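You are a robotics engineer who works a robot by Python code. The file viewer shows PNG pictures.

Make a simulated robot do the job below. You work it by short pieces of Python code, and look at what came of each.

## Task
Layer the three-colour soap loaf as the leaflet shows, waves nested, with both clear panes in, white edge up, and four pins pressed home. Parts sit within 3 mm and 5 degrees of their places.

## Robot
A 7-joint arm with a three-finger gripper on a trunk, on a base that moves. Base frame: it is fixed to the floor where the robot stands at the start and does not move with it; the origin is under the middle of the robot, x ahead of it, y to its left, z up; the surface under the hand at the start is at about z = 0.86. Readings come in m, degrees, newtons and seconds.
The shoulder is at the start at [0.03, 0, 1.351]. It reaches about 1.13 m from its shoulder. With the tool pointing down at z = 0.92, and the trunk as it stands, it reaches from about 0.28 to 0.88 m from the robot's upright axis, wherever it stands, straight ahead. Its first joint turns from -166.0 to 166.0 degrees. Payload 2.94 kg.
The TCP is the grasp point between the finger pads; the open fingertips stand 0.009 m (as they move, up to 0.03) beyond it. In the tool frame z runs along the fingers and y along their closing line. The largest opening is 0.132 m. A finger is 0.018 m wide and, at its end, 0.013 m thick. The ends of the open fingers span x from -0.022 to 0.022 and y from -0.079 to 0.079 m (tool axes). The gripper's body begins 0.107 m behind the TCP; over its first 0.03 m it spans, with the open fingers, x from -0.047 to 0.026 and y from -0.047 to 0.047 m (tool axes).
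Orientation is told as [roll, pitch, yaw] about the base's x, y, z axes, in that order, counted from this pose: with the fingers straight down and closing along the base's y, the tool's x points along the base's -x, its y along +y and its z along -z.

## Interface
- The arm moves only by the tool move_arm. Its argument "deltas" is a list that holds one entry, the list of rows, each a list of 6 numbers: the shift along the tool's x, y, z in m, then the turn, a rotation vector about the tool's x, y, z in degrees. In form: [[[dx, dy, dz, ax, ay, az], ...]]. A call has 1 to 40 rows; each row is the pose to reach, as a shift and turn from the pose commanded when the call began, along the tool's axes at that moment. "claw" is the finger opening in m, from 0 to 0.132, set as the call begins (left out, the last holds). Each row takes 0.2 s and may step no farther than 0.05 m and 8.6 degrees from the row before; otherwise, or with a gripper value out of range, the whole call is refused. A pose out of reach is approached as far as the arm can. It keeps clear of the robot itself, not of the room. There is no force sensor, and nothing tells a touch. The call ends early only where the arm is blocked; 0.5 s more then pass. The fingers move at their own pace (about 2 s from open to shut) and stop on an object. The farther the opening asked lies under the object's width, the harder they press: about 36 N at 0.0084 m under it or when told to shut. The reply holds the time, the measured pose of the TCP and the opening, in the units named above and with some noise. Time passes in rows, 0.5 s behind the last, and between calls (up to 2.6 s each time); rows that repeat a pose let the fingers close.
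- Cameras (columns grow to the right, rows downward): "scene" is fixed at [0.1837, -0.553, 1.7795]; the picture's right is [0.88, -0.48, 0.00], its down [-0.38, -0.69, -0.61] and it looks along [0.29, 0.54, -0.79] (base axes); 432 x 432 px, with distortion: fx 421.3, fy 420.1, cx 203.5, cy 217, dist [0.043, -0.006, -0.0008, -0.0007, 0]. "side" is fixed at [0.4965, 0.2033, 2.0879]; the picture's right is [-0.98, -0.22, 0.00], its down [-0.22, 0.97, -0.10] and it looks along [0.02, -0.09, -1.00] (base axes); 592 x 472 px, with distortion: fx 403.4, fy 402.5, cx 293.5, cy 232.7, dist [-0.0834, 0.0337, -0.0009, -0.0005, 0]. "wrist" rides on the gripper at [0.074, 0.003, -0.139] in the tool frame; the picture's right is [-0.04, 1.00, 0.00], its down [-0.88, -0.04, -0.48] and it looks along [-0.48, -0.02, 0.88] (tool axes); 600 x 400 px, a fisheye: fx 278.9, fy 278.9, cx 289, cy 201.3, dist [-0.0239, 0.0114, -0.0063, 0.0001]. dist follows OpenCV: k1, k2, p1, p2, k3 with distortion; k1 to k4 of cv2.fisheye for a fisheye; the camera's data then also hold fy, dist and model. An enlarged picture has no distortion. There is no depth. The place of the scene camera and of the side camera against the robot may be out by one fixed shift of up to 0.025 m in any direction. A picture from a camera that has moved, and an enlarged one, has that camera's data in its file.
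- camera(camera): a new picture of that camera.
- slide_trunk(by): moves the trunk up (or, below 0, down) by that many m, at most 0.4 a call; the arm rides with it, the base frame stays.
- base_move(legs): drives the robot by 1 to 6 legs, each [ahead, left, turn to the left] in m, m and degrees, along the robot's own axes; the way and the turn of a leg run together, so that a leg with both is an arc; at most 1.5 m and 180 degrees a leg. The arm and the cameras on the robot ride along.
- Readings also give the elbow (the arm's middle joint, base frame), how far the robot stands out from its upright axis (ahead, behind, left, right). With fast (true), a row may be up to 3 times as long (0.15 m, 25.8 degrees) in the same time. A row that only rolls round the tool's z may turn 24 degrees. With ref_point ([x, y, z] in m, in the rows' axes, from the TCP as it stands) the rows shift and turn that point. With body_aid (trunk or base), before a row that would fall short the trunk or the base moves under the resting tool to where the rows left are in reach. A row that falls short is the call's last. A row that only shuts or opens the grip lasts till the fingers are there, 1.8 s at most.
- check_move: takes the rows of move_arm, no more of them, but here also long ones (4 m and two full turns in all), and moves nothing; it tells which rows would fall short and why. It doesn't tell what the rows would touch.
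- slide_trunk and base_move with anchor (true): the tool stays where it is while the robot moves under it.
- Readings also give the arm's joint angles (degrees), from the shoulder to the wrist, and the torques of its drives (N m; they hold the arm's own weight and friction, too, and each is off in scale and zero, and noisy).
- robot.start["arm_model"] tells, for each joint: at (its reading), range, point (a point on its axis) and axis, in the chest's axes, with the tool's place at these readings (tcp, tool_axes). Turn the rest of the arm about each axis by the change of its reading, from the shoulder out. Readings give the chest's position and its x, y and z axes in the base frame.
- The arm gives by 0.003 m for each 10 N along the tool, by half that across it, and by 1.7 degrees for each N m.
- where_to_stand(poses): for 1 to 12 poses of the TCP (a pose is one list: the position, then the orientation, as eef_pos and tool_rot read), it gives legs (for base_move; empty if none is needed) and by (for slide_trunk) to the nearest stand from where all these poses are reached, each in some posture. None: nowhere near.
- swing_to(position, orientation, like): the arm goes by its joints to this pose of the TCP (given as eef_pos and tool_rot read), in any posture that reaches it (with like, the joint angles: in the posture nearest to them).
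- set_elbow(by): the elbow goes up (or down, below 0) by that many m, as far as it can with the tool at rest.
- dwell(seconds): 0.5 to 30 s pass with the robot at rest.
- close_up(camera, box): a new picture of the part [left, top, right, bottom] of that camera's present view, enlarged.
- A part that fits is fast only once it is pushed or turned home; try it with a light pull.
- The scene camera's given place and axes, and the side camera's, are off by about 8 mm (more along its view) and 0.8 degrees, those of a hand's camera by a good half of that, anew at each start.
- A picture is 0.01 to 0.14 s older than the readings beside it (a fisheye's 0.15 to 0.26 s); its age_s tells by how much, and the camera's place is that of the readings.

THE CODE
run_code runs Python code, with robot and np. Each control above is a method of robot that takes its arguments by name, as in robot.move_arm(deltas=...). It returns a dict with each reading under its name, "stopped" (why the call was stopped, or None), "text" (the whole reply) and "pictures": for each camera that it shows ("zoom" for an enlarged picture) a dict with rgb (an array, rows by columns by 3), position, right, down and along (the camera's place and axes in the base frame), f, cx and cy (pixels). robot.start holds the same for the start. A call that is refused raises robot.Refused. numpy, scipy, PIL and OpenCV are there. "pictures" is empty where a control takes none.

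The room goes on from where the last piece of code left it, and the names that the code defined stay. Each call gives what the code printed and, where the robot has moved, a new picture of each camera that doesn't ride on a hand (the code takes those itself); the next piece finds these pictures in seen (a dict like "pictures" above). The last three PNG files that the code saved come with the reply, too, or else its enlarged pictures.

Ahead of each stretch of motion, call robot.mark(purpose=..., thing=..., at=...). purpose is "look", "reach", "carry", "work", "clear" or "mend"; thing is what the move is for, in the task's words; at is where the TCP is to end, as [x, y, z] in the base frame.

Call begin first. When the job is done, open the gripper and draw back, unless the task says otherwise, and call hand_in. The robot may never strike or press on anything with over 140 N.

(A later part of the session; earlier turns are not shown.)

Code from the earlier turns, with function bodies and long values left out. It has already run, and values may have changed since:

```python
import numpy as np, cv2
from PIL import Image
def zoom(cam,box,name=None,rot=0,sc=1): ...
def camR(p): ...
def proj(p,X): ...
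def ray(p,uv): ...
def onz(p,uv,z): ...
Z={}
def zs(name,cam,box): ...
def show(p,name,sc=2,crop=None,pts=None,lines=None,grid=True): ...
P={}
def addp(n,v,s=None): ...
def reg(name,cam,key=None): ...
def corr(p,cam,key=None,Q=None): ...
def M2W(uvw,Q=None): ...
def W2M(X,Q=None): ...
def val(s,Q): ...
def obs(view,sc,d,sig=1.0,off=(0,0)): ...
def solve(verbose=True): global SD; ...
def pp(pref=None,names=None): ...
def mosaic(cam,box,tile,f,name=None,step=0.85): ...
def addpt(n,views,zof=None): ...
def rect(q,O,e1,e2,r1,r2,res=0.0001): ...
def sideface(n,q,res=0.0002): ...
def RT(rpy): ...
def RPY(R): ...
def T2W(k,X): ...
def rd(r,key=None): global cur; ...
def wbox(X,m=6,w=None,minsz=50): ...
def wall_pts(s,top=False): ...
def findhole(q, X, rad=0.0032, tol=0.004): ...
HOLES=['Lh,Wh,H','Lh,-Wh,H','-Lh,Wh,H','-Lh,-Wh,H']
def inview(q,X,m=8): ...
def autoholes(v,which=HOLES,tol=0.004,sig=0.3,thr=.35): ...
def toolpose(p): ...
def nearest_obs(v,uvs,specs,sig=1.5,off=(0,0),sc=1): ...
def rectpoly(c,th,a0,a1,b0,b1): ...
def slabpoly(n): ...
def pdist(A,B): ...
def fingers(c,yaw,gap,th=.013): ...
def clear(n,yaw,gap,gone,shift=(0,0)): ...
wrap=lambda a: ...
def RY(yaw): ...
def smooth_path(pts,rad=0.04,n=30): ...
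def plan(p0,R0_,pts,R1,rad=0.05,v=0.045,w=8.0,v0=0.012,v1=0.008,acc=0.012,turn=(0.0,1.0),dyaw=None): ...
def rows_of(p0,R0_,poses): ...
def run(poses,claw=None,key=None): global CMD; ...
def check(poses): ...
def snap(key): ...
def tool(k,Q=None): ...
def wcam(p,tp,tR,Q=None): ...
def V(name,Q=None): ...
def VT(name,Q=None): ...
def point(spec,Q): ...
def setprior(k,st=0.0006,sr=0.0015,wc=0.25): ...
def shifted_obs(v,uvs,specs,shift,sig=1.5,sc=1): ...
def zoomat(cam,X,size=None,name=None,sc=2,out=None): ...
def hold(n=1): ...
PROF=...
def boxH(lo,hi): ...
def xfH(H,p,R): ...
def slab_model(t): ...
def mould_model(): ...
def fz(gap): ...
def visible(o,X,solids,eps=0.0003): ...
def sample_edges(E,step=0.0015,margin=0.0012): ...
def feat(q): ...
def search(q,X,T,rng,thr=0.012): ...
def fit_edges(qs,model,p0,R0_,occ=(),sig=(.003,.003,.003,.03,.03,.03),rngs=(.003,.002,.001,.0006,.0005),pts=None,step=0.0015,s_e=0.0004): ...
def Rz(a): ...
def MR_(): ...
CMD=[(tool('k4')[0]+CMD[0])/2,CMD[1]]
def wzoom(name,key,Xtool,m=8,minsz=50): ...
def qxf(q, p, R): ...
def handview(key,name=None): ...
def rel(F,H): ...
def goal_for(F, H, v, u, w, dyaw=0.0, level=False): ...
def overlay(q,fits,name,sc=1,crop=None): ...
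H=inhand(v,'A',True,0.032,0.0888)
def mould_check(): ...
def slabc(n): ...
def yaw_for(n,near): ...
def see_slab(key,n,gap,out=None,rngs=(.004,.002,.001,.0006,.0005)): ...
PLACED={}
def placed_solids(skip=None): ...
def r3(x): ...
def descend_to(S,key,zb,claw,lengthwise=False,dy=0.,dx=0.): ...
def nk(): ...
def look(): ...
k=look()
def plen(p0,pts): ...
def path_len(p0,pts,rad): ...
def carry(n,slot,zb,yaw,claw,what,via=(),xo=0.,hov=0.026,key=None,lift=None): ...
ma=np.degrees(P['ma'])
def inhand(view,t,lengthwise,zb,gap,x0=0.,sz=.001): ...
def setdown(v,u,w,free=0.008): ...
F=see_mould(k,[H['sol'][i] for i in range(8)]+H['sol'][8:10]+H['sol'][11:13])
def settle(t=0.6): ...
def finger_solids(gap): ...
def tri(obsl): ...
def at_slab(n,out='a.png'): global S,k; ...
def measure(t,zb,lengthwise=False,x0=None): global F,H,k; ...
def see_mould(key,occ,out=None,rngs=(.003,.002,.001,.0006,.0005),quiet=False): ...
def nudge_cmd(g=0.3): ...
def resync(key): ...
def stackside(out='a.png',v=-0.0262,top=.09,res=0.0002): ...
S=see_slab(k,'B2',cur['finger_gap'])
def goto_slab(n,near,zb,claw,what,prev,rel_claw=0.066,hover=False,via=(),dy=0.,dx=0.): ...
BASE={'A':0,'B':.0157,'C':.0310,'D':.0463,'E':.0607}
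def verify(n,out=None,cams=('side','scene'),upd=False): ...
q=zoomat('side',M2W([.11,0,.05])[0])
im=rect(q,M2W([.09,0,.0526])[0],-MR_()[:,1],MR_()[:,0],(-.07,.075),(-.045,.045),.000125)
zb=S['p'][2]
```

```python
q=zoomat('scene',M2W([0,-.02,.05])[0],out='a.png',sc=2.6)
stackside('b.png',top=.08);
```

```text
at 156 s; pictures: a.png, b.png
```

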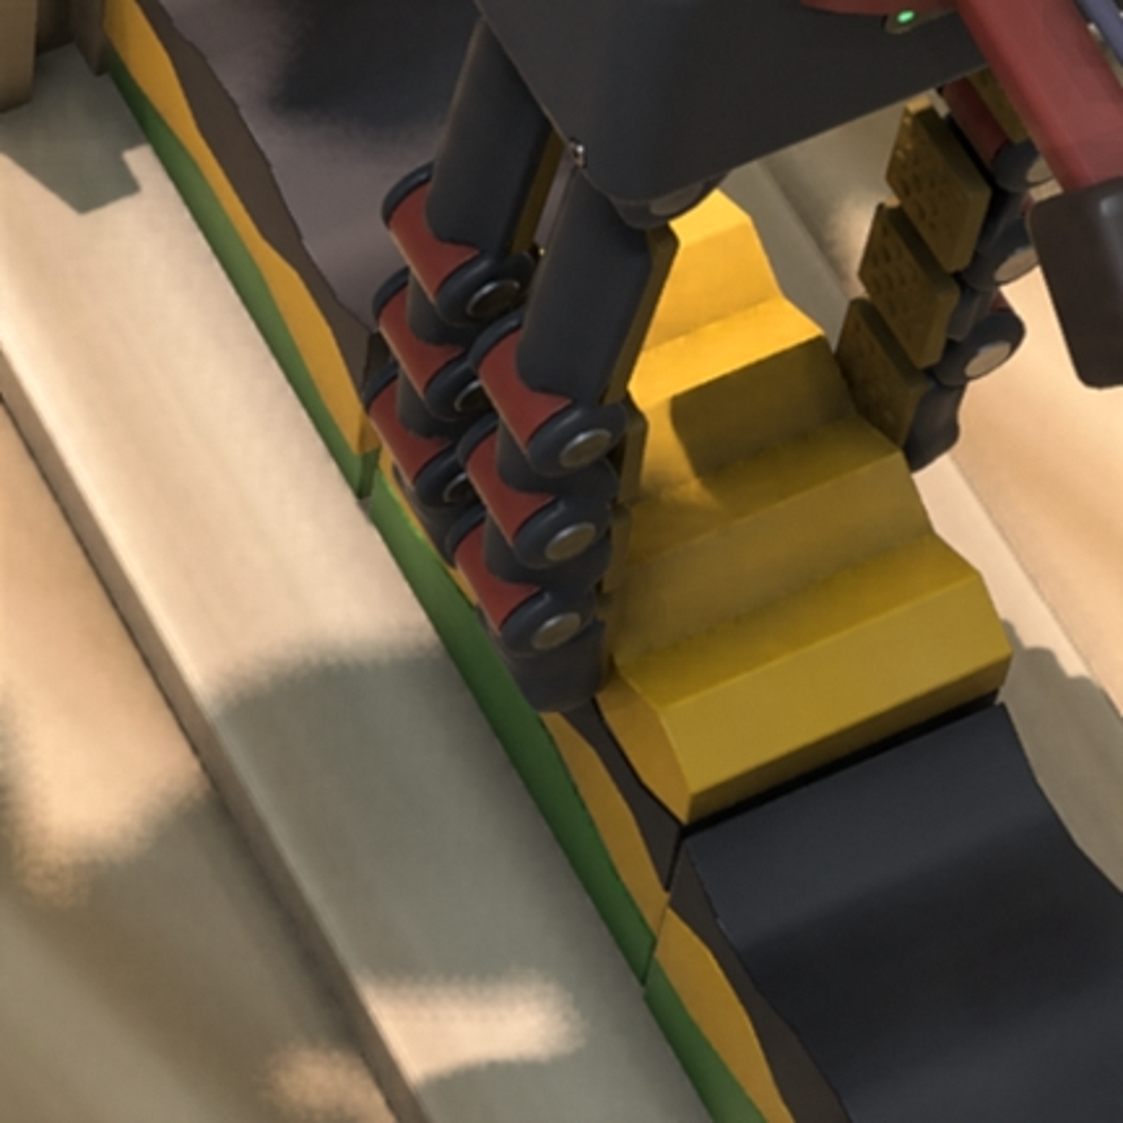

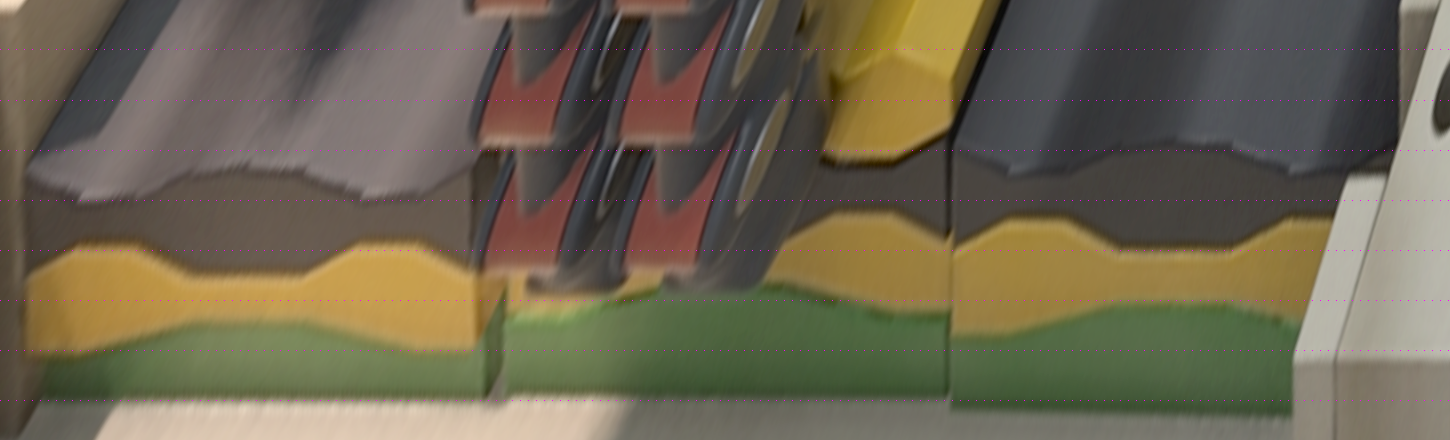

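```python
PROF['D']=([6.3,0,0,5.2,6.3,5.2,0,0,6.3],[15.4,21.7]*4+[15.4]); BASE['D']=0.0474; BASE['E']=0.0630
PLACED['D2']=(0.0008,0.0,0.0475)
goto_slab('D3',19,0.0382,0.066,'yellow zigzag slab','yellow zigzag slab')
at_slab('D3'); verify('D2','b.png',upd=True);
```

```text
t 156.8 pos [0.5428, -0.1796, 0.96] rot [0.1, -0.1, 85.9] gap 0.0665 stop None j [33.4, 36.8, 34.3, 77.6, 0.2, 31.2, -119.6]
   rows 1 reading-cmd mm [-0.6  0.7  0.3] deg [ 0.11  0.09 -0.  ]
t 161.9 pos [0.634, 0.4101, 0.9017] rot [0.0, -0.1, 18.7] gap 0.0665 stop None j [-22.7, 47.0, 32.6, 68.2, -0.1, 31.7, 3.9]
   rows 20 reading-cmd mm [-0.8  0.8 -0.8] deg [ 0.03 -0.09  0.13]
t 162.4 pos [0.6341, 0.4102, 0.9017] rot [0.0, -0.1, 18.7] gap 0.0665 stop None j [-22.7, 47.0, 32.6, 68.2, -0.1, 31.8, 3.9]
   cam-cmd mm [-0.9 -0.3  1.3] deg [-0.05 -0.14  0.14] age 0.198
D3 seen: d [ 0.75 -0.35 -0.92] rot [-0.01 -0.1   0.14] n 206 inl 0.89 tool frame [ 0.2 -0.2 39.3]
angle in tool -0.01
D2 placed at v 0.95 u 0.07 w 47.50 yaw 0.23 tilt [-0.02 -0.15] n 421 inl 0.58
at 162 s; pictures: scene, side, a.png, b.png
```

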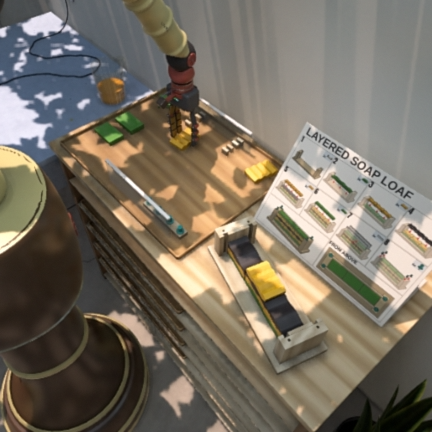

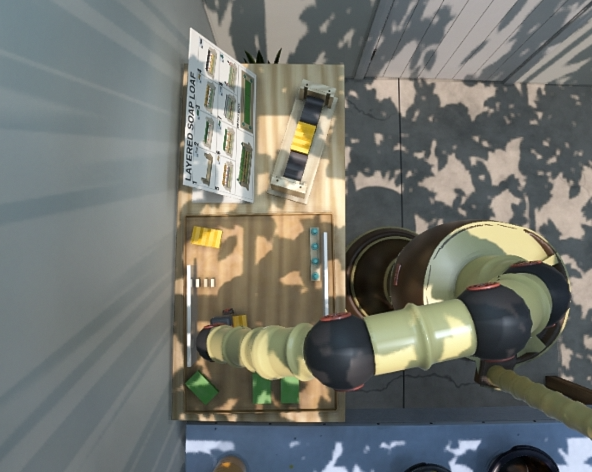

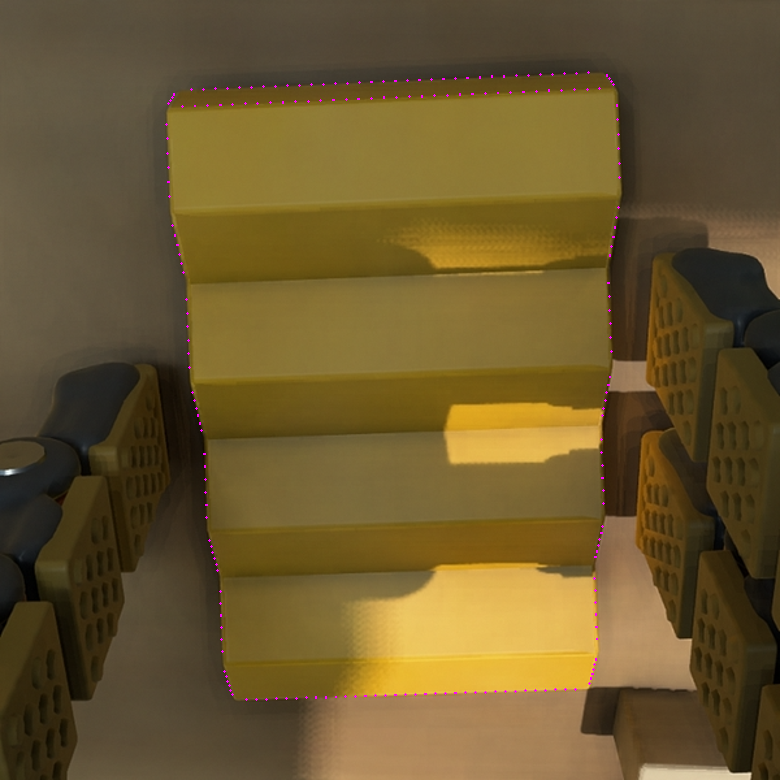

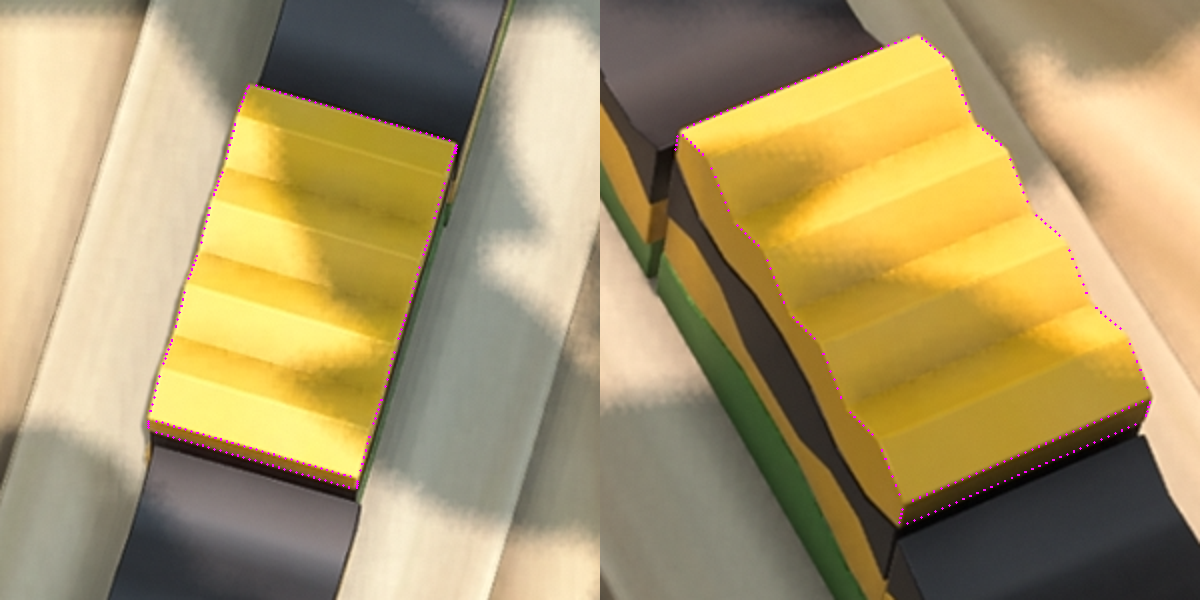

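```python
zb=S['p'][2]
r=carry('D3',-1,zb,ma+90,0.047,'yellow zigzag slab',key=k,hov=0.022,xo=S['p'][0])
settle(); d=measure('D',zb)
```

```text
t 168.7 pos [0.5373, -0.2668, 0.9836] rot [-0.1, 0.0, 85.5] gap 0.0538 stop None j [40.0, 39.9, 31.1, 71.1, 0.1, 37.5, -125.8]
   rows 23 reading-cmd mm [ 0.6  0.5 -1. ] deg [-0.01 -0.1  -0.13]
t 169.3 pos [0.5373, -0.2668, 0.9837] rot [-0.1, 0.0, 85.6] gap 0.0538 stop None j [40.0, 39.9, 31.1, 71.1, 0.2, 37.6, -125.8]
   cam-cmd mm [ 1.2 -1.4 -0.6] deg [-0.04 -0.16 -0.21] age 0.218
  hole -Lh,Wh,H [0.33 0.68] score 0.76 r 3.11 
  hole -Lh,-Wh,H [-0.06  0.76] score 1.19 r 3.10 
mould: d [0.37 0.72 1.04] rot [ 0.06 -0.02 -0.07] n 474 inl 0.79 holes 2 sd [0.12 0.08 0.2  0.93 1.69 0.39]
in hand: p [ 0.02 -0.08 39.35] rot [ 0.05 -0.02  0.02] n 206 inl 0.91
slab in mould: v 0.79 u -87.38 w 67.58 yaw -0.02 tilt [-0.07  0.05]
at 169 s; pictures: scene, side, a.png
```

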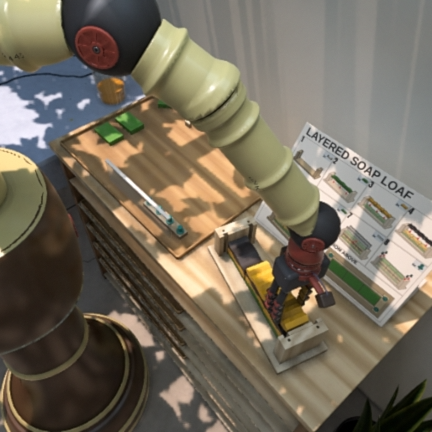

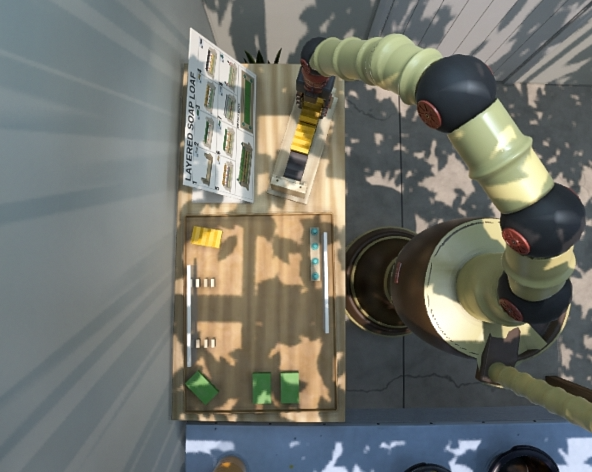

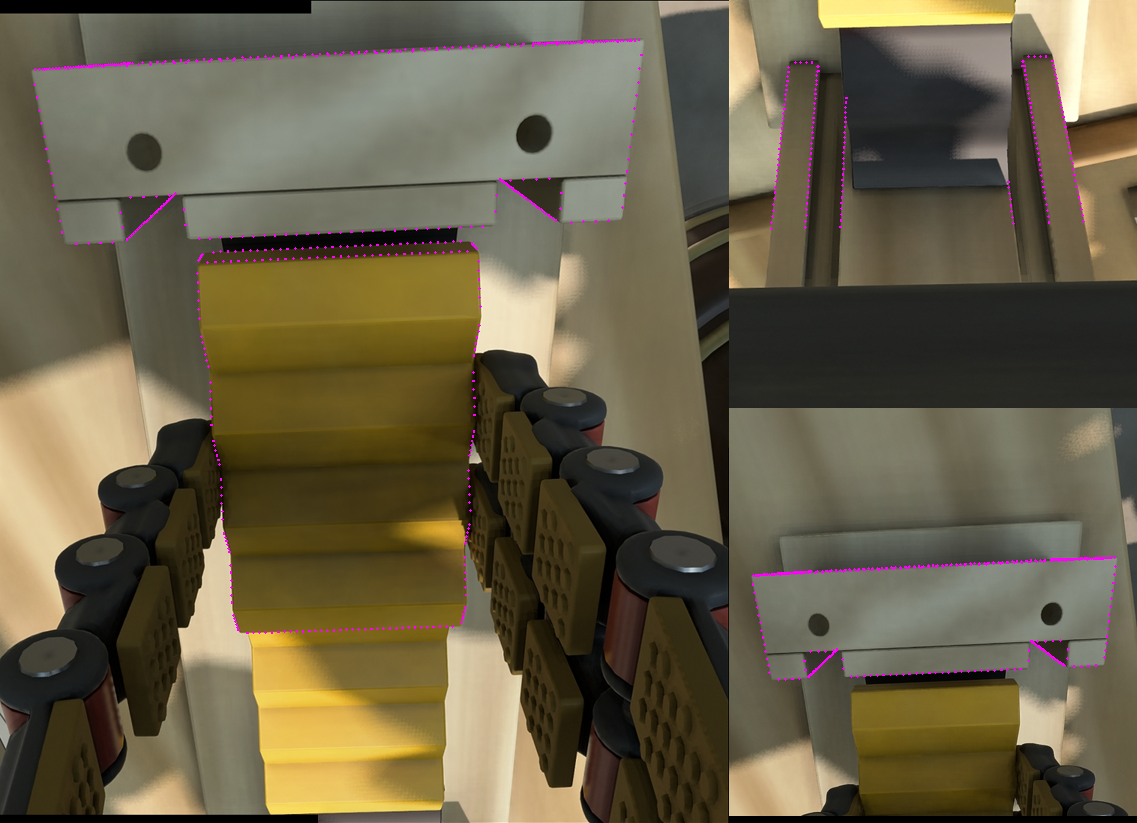

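```python
r=setdown(0.0003,-0.0905,BASE['D']+0.0001,free=.006); settle(.5); d=measure('D',zb); print(cur['joint torques'])
```

```text
t 170.6 pos [0.5361, -0.2694, 0.9638] rot [-0.1, 0.0, 85.6] gap 0.0538 stop None j [40.2, 41.8, 31.3, 70.0, 0.2, 36.5, -126.1]
   rows 5 reading-cmd mm [ 0.1  1.  -0.7] deg [-0.01 -0.1  -0.05]
t 171.1 pos [0.536, -0.2694, 0.964] rot [-0.1, 0.0, 85.6] gap 0.0538 stop None j [40.2, 41.8, 31.4, 70.0, 0.2, 36.5, -126.1]
   cam-cmd mm [0.2 0.2 0.1] deg [-0.01 -0.19 -0.04] age 0.202
  hole -Lh,Wh,H [-0.07  1.16] score 0.75 r 3.10 
  hole -Lh,-Wh,H [-0.21  1.11] score 1.18 r 3.09 
mould: d [-0.16  0.92 -0.  ] rot [-0.11 -0.02  0.02] n 401 inl 0.78 holes 2 sd [0.11 0.07 0.16 0.8  1.62 0.44]
in hand: p [-0.41 -0.1  39.33] rot [-0.01 -0.05  0.  ] n 130 inl 0.88
slab in mould: v -0.12 u -89.47 w 48.83 yaw -0.04 tilt [-0.13 -0.16]
[-0.31, -46.87, -27.13, -11.34, -0.09, 0.01, 0.04]
at 171 s; pictures: scene, side, a.png
```

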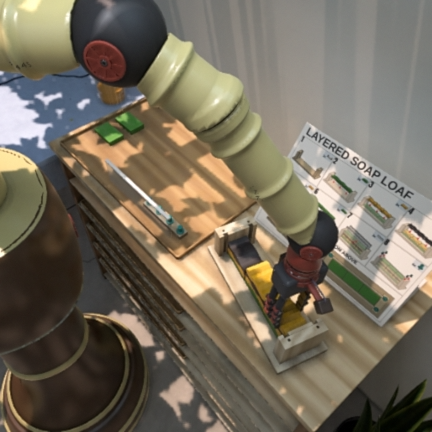

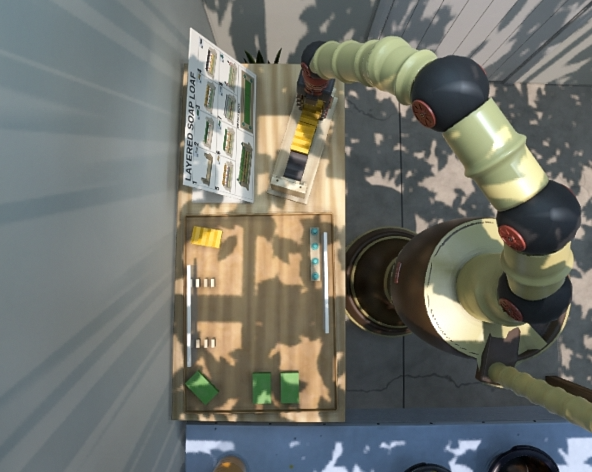

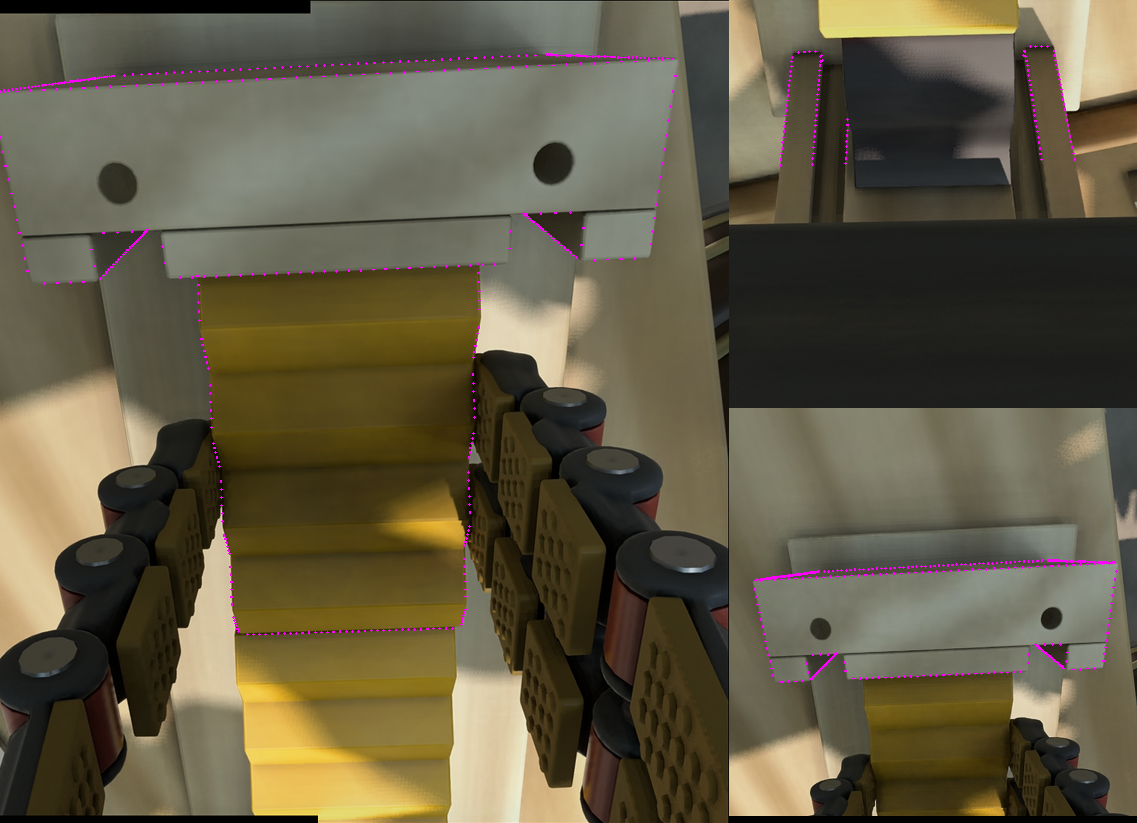

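```python
def ease(v,u,w):
    g,Rg=goal_for(F,H,v,u,w); return run([((CMD[0]+g)/2,CMD[1].copy()),(g,CMD[1].copy())])
r=ease(0.0,-0.0906,0.0477); settle(.5); d=measure('D',zb); print(cur['joint torques'])
```

```text
t 171.8 pos [0.5362, -0.2717, 0.9638] rot [-0.1, 0.0, 85.6] gap 0.0538 stop None j [40.4, 42.0, 31.3, 69.9, 0.2, 36.5, -126.3]
   rows 2 reading-cmd mm [ 0.2 -0.2  0.4] deg [-0.01 -0.1  -0.05]
t 172.3 pos [0.536, -0.2717, 0.9638] rot [-0.1, 0.0, 85.6] gap 0.0538 stop None j [40.4, 42.0, 31.3, 69.8, 0.2, 36.5, -126.2]
   cam-cmd mm [-1.3 -1.4  1.7] deg [-0.01 -0.26 -0.13] age 0.198
  hole -Lh,Wh,H [0.33 0.24] score 0.75 r 3.10 
  hole -Lh,-Wh,H [-0.26  0.24] score 1.17 r 3.10 
mould: d [ 0.12 -0.1   0.93] rot [-0.11 -0.03 -0.02] n 388 inl 0.80 holes 2 sd [0.11 0.08 0.16 0.83 1.62 0.45]
in hand: p [-0.07 -0.1  39.4 ] rot [ 0.02 -0.03 -0.02] n 126 inl 0.87
slab in mould: v -0.80 u -91.35 w 47.95 yaw -0.07 tilt [-0.12 -0.14]
[0.0, -47.15, -26.73, -10.86, -0.05, -0.19, -0.03]
at 172 s; pictures: scene, side, a.png
```

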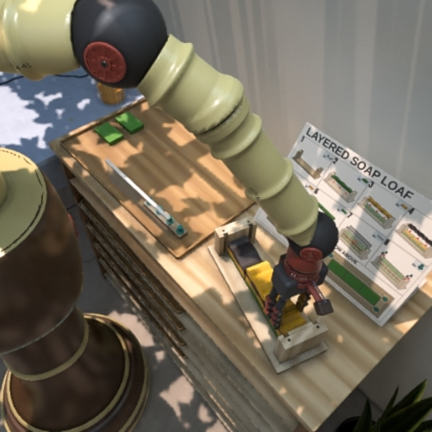

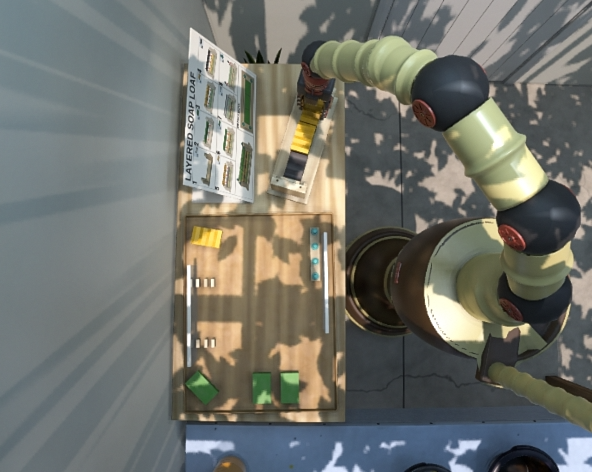

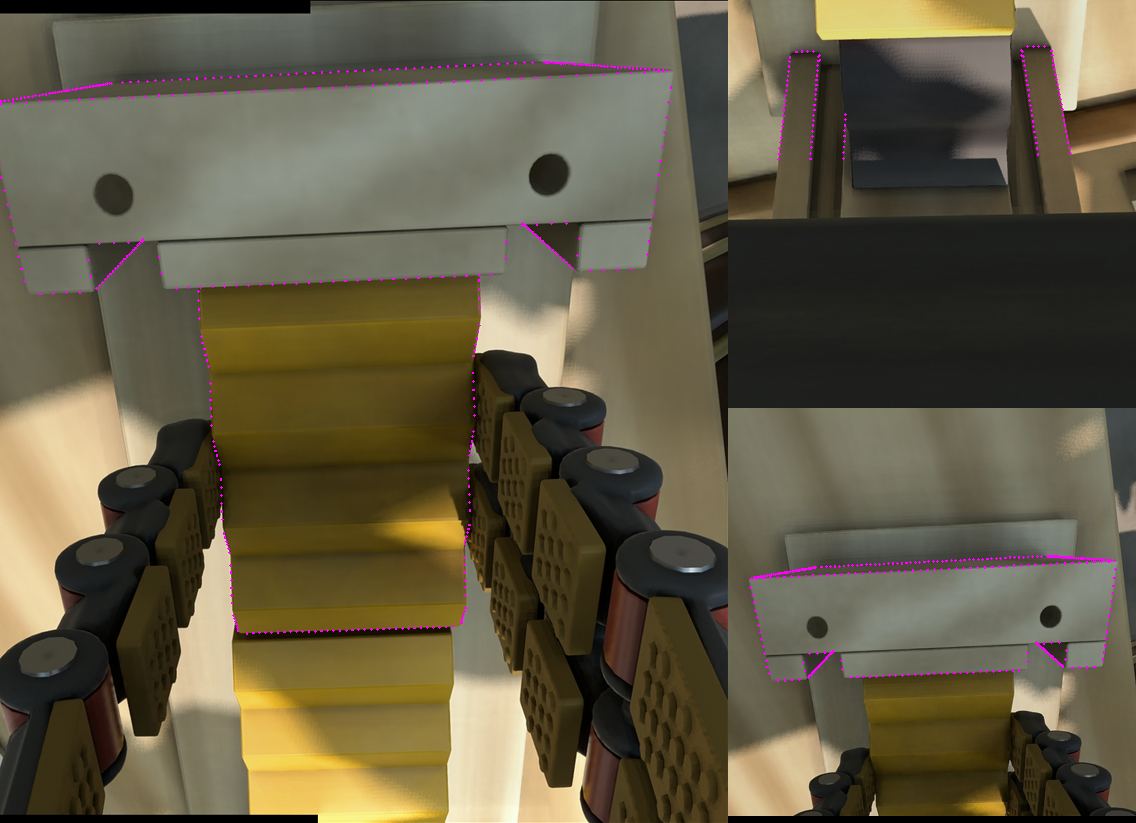

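```python
PLACED['D3']=(-0.0008,-0.0911,0.0475)
goto_slab('D1',3,0.0385,0.066,'yellow zigzag slab','yellow zigzag slab',via=[(0.61,0.17)])
at_slab('D1'); verify('D3','b.png',upd=True);
```

```text
t 173.3 pos [0.5364, -0.2707, 0.9637] rot [0.0, 0.0, 85.6] gap 0.0663 stop None j [40.3, 42.1, 31.2, 69.7, 0.2, 36.7, -126.2]
   rows 1 reading-cmd mm [0.4 0.8 0.3] deg [-0.    0.   -0.05]
t 178.3 pos [0.7715, 0.1628, 0.9029] rot [-0.2, 0.0, 2.9] gap 0.0663 stop None j [-0.6, 59.3, 24.6, 52.7, -0.2, 43.1, -2.2]
   rows 20 reading-cmd mm [ 1.8 -3.3  0.1] deg [-0.2  -0.01  0.15]
t 178.8 pos [0.7715, 0.1631, 0.903] rot [-0.2, 0.0, 2.9] gap 0.0663 stop None j [-0.6, 59.3, 24.6, 52.7, -0.2, 43.1, -2.2]
   cam-cmd mm [ 2.6 -2.5  0.7] deg [-0.36  0.    0.03] age 0.23
D1 seen: d [-0.51  0.46 -0.17] rot [ 0.   -0.06 -0.34] n 206 inl 1.00 tool frame [ 1.5  2.6 39.1]
angle in tool 0.44
D3 placed at v -0.49 u -90.69 w 47.79 yaw 0.06 tilt [-0.   -0.07] n 313 inl 0.75
at 179 s; pictures: scene, side, a.png, b.png
```

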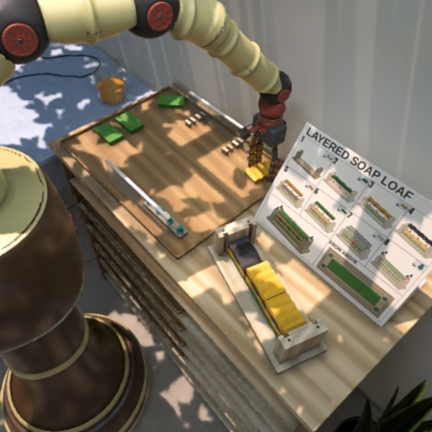

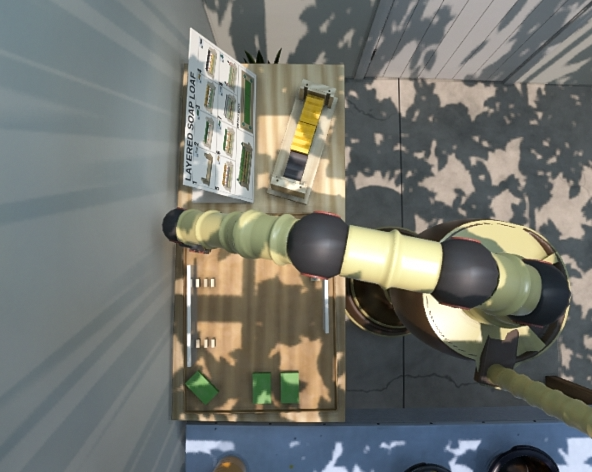

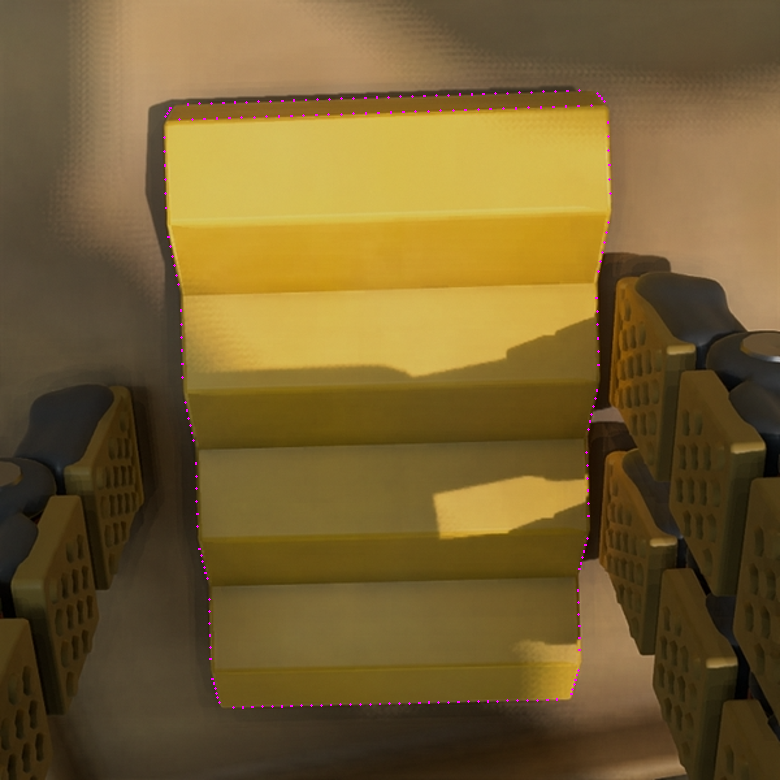

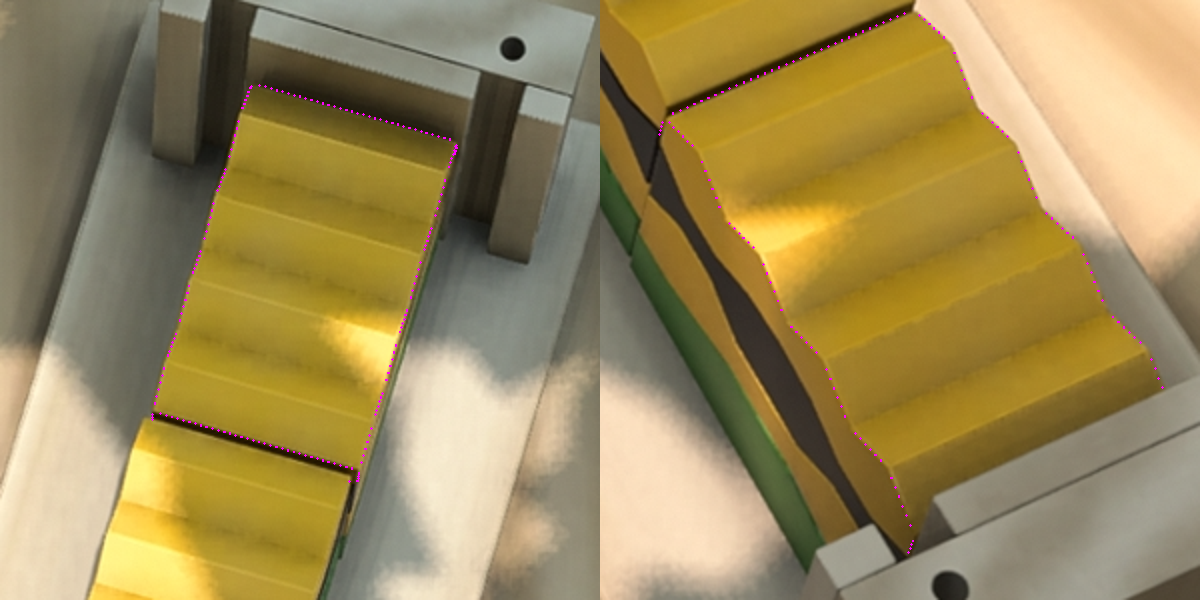

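```python
zb=S['p'][2]
r=carry('D1',1,zb,ma+90,0.047,'yellow zigzag slab',key=k,hov=0.024,xo=S['p'][0],via=[(0.60,0.15)])
settle(); d=measure('D',zb)
```

```text
t 184.4 pos [0.5501, -0.0923, 0.986] rot [-0.1, 0.0, 85.5] gap 0.0533 stop None j [25.7, 30.1, 35.7, 85.2, 0.1, 28.5, -111.5]
   rows 19 reading-cmd mm [ 0.1  1.  -0.5] deg [-0.01 -0.1  -0.13]
t 185.0 pos [0.5501, -0.0924, 0.986] rot [-0.1, -0.1, 85.5] gap 0.0533 stop None j [25.7, 30.1, 35.7, 85.2, 0.2, 28.6, -111.6]
   cam-cmd mm [ 0.1 -0.1 -0.3] deg [-0.01 -0.31 -0.09] age 0.222
  hole Lh,Wh,H [1.08 1.09] score 0.69 r 3.11 
  hole Lh,-Wh,H [0.35 1.16] score 1.13 r 3.14 
mould: d [ 0.59 -0.35  1.63] rot [ 0.02  0.01 -0.04] n 92 inl 0.85 holes 2 sd [0.2  0.22 0.34 1.95 1.75 1.78]
in hand: p [ 1.88 -0.1  39.86] rot [ 0.05  0.09 -0.11] n 206 inl 0.92
slab in mould: v -0.41 u 87.09 w 68.59 yaw -0.18 tilt [-0.16  0.05]
at 185 s; pictures: scene, side, a.png
```

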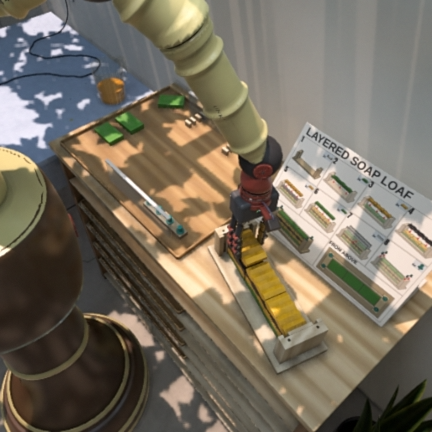

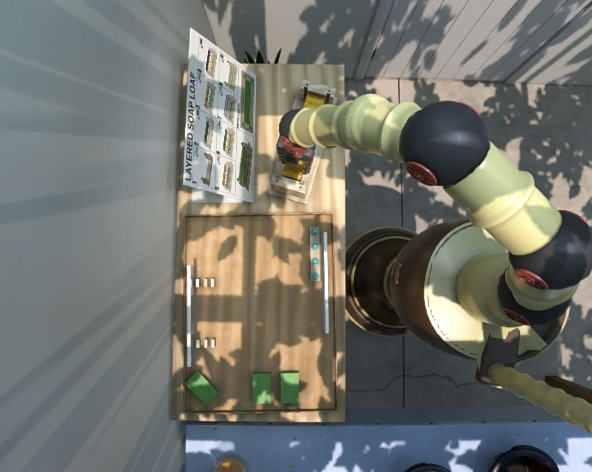

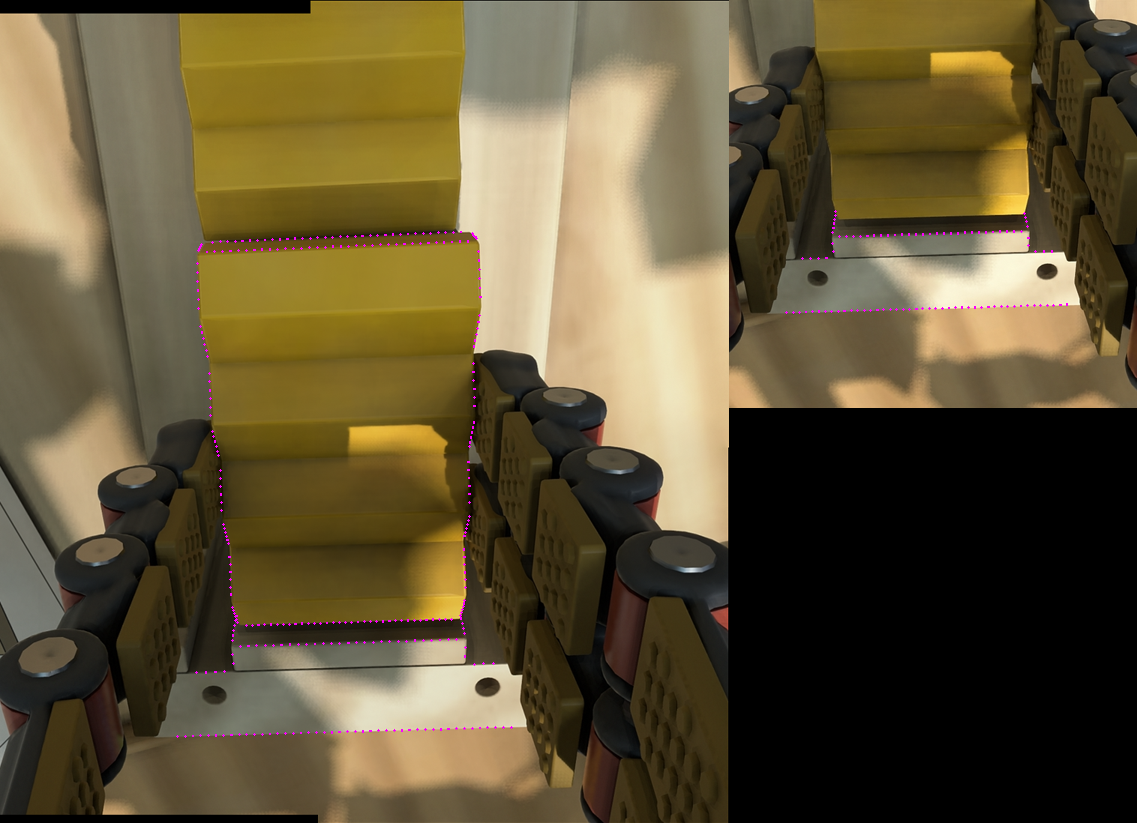

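```python
r=setdown(0.0001,0.0909,BASE['D']-0.0003,free=.006); settle(.5); d=measure('D',zb); print(cur['joint torques'])
```

```text
t 186.5 pos [0.5506, -0.0888, 0.9644] rot [-0.2, -0.1, 85.6] gap 0.0533 stop None j [25.4, 32.1, 36.4, 84.2, 0.2, 26.9, -111.3]
   rows 5 reading-cmd mm [-0.1  0.8 -0.6] deg [ 0.08 -0.21 -0.21]
t 187.0 pos [0.5507, -0.0889, 0.9645] rot [-0.1, -0.1, 85.6] gap 0.0533 stop None j [25.4, 32.1, 36.4, 84.2, 0.2, 27.0, -111.3]
   cam-cmd mm [-1.9  0.5  0.1] deg [ 0.06 -0.22 -0.19] age 0.199
  hole Lh,Wh,H [0.1  0.45] score 0.67 r 3.11 
  hole Lh,-Wh,H [-0.26  0.46] score 1.14 r 3.11 
mould: d [-0.08 -0.24  0.69] rot [ 0.02  0.   -0.  ] n 108 inl 0.88 holes 2 sd [0.21 0.22 0.33 1.95 1.71 1.87]
in hand: p [ 2.03 -0.08 39.77] rot [ 0.06  0.15 -0.09] n 206 inl 0.93
slab in mould: v -0.24 u 90.71 w 48.34 yaw -0.11 tilt [-0.09  0.08]
[0.37, -41.57, -24.52, -9.29, -0.09, -0.18, -0.01]
at 187 s; pictures: scene, side, a.png
```

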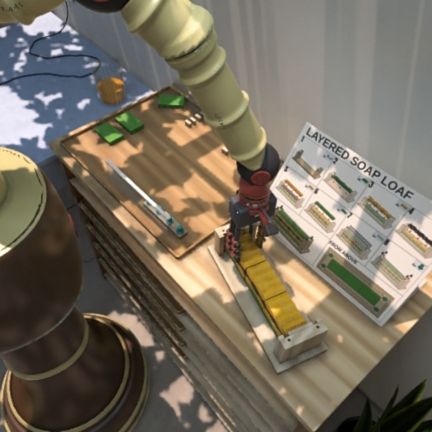

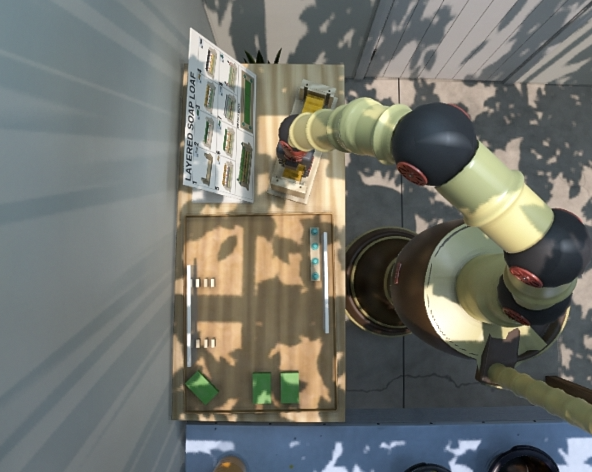

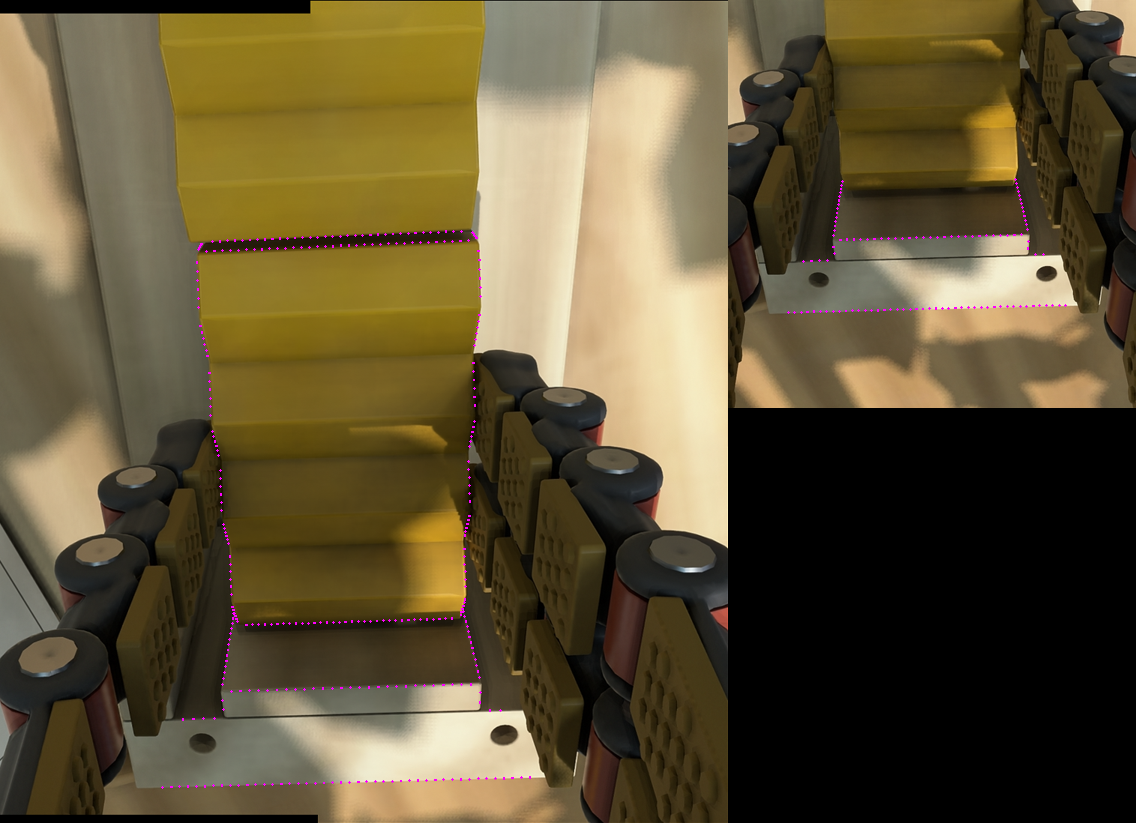

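```python
PLACED['D1']=(-0.0003,0.0912,0.0475)
PROF['E']=([0,6,0,6,0,6,0,6,0],[18.2]*9)
goto_slab('E3',103,0.0385,0.066,'green top slab','yellow zigzag slab')
at_slab('E3'); verify('D1','b.png',upd=True);
```

```text
t 187.7 pos [0.5519, -0.0897, 0.9642] rot [-0.1, -0.1, 85.5] gap 0.0665 stop None j [25.4, 32.1, 36.3, 84.1, 0.3, 27.1, -111.4]
   rows 1 reading-cmd mm [ 1.2 -0.1 -0.8] deg [ 0.09 -0.11 -0.31]
t 193.3 pos [0.4269, 0.5534, 0.9036] rot [-0.1, 0.2, 103.3] gap 0.0665 stop None j [-45.2, 37.0, 38.7, 82.8, -0.7, 21.1, -57.6]
   rows 22 reading-cmd mm [-0.8  0.9  0.8] deg [-0.17 -0.14  0.09]
t 193.8 pos [0.4268, 0.5534, 0.9033] rot [0.0, 0.2, 103.3] gap 0.0665 stop None j [-45.1, 37.6, 37.6, 83.5, -0.6, 20.9, -57.6]
   cam-cmd mm [-2.  -1.5  0.8] deg [-0.19 -0.31 -0.04] age 0.206
E3 seen: d [0.06 0.59 0.22] rot [-0.    0.13 -0.12] n 204 inl 0.88 tool frame [-0.  -0.7 39. ]
angle in tool 0.15
D1 placed at v -0.60 u 91.64 w 47.97 yaw 0.03 tilt [-0.02 -0.17] n 308 inl 0.64
at 194 s; pictures: scene, side, a.png, b.png
```

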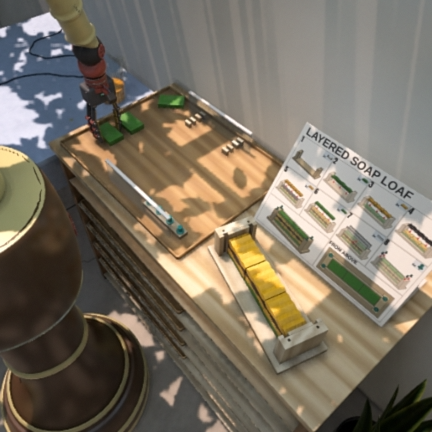

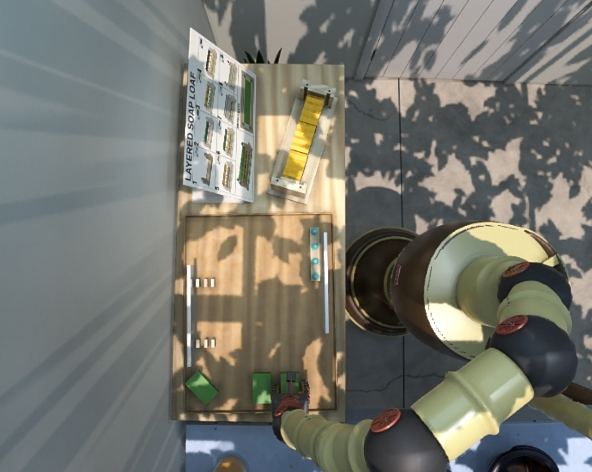

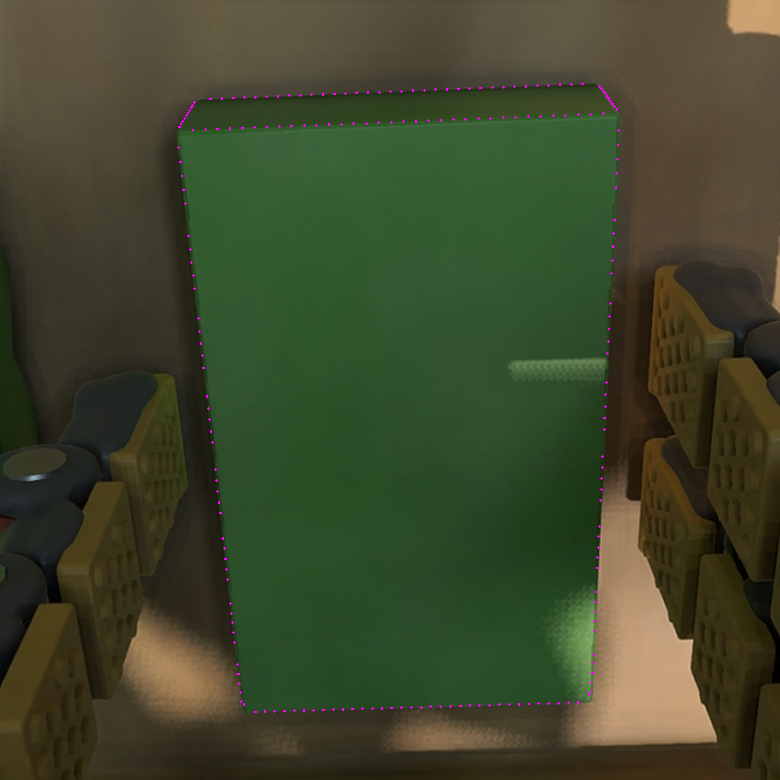

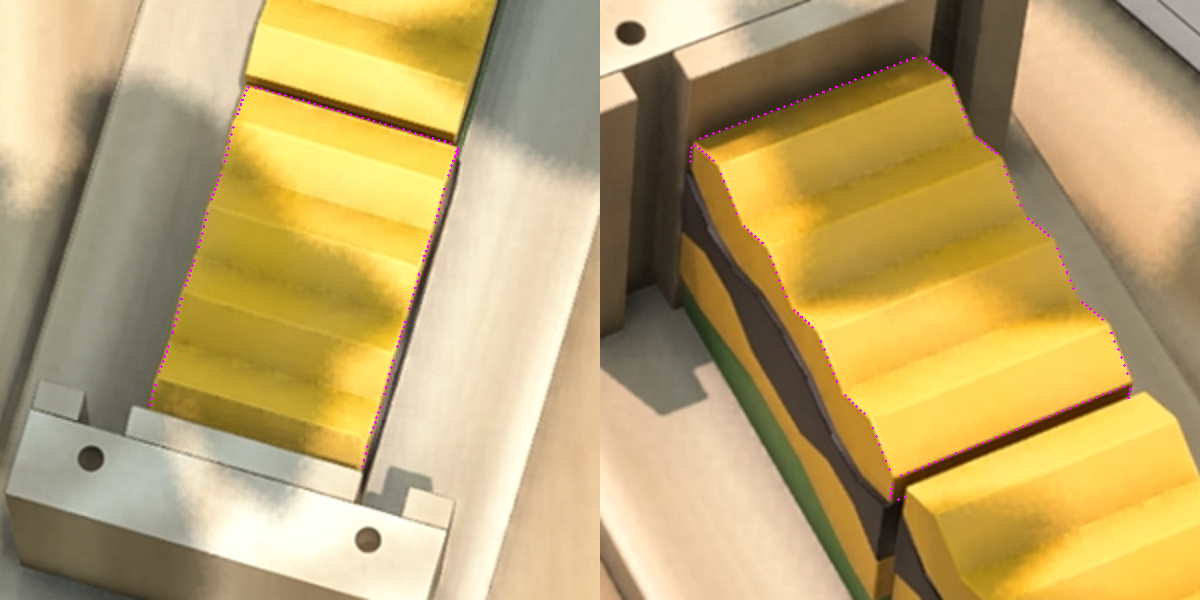

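```python
BASE['E']=0.0632
zb=S['p'][2]
r=carry('E3',0,zb,ma+90,0.047,'green top slab',key=k,hov=0.017,xo=S['p'][0])
settle(); d=measure('E',zb)
```

```text
t 200.2 pos [0.5414, -0.1812, 0.996] rot [0.1, -0.1, 85.7] gap 0.0536 stop None j [33.5, 33.8, 32.4, 80.4, 0.1, 33.3, -119.4]
   rows 24 reading-cmd mm [-1.9 -0.   0.9] deg [0.11 0.09 0.07]
t 200.8 pos [0.5413, -0.1814, 0.996] rot [0.1, -0.1, 85.7] gap 0.0536 stop None j [33.5, 33.8, 32.4, 80.4, 0.2, 33.3, -119.5]
   cam-cmd mm [-1.8 -0.5  0.7] deg [ 0.05  0.03 -0.05] age 0.212
  hole Lh,Wh,H [0.06 0.87] score 0.86 r 3.09 
  hole Lh,-Wh,H [-0.34  0.95] score 1.21 r 3.11 
mould: d [-0.21 -0.28  0.78] rot [ 0.06  0.01 -0.02] n 576 inl 0.73 holes 2 sd [0.08 0.08 0.16 1.42 0.91 0.38]
in hand: p [-0.21 -0.03 39.5 ] rot [ 0.04  0.32 -0.03] n 204 inl 0.98
slab in mould: v -1.71 u 0.10 w 79.67 yaw 0.01 tilt [0.1 0.3]
at 201 s; pictures: scene, side, a.png
```

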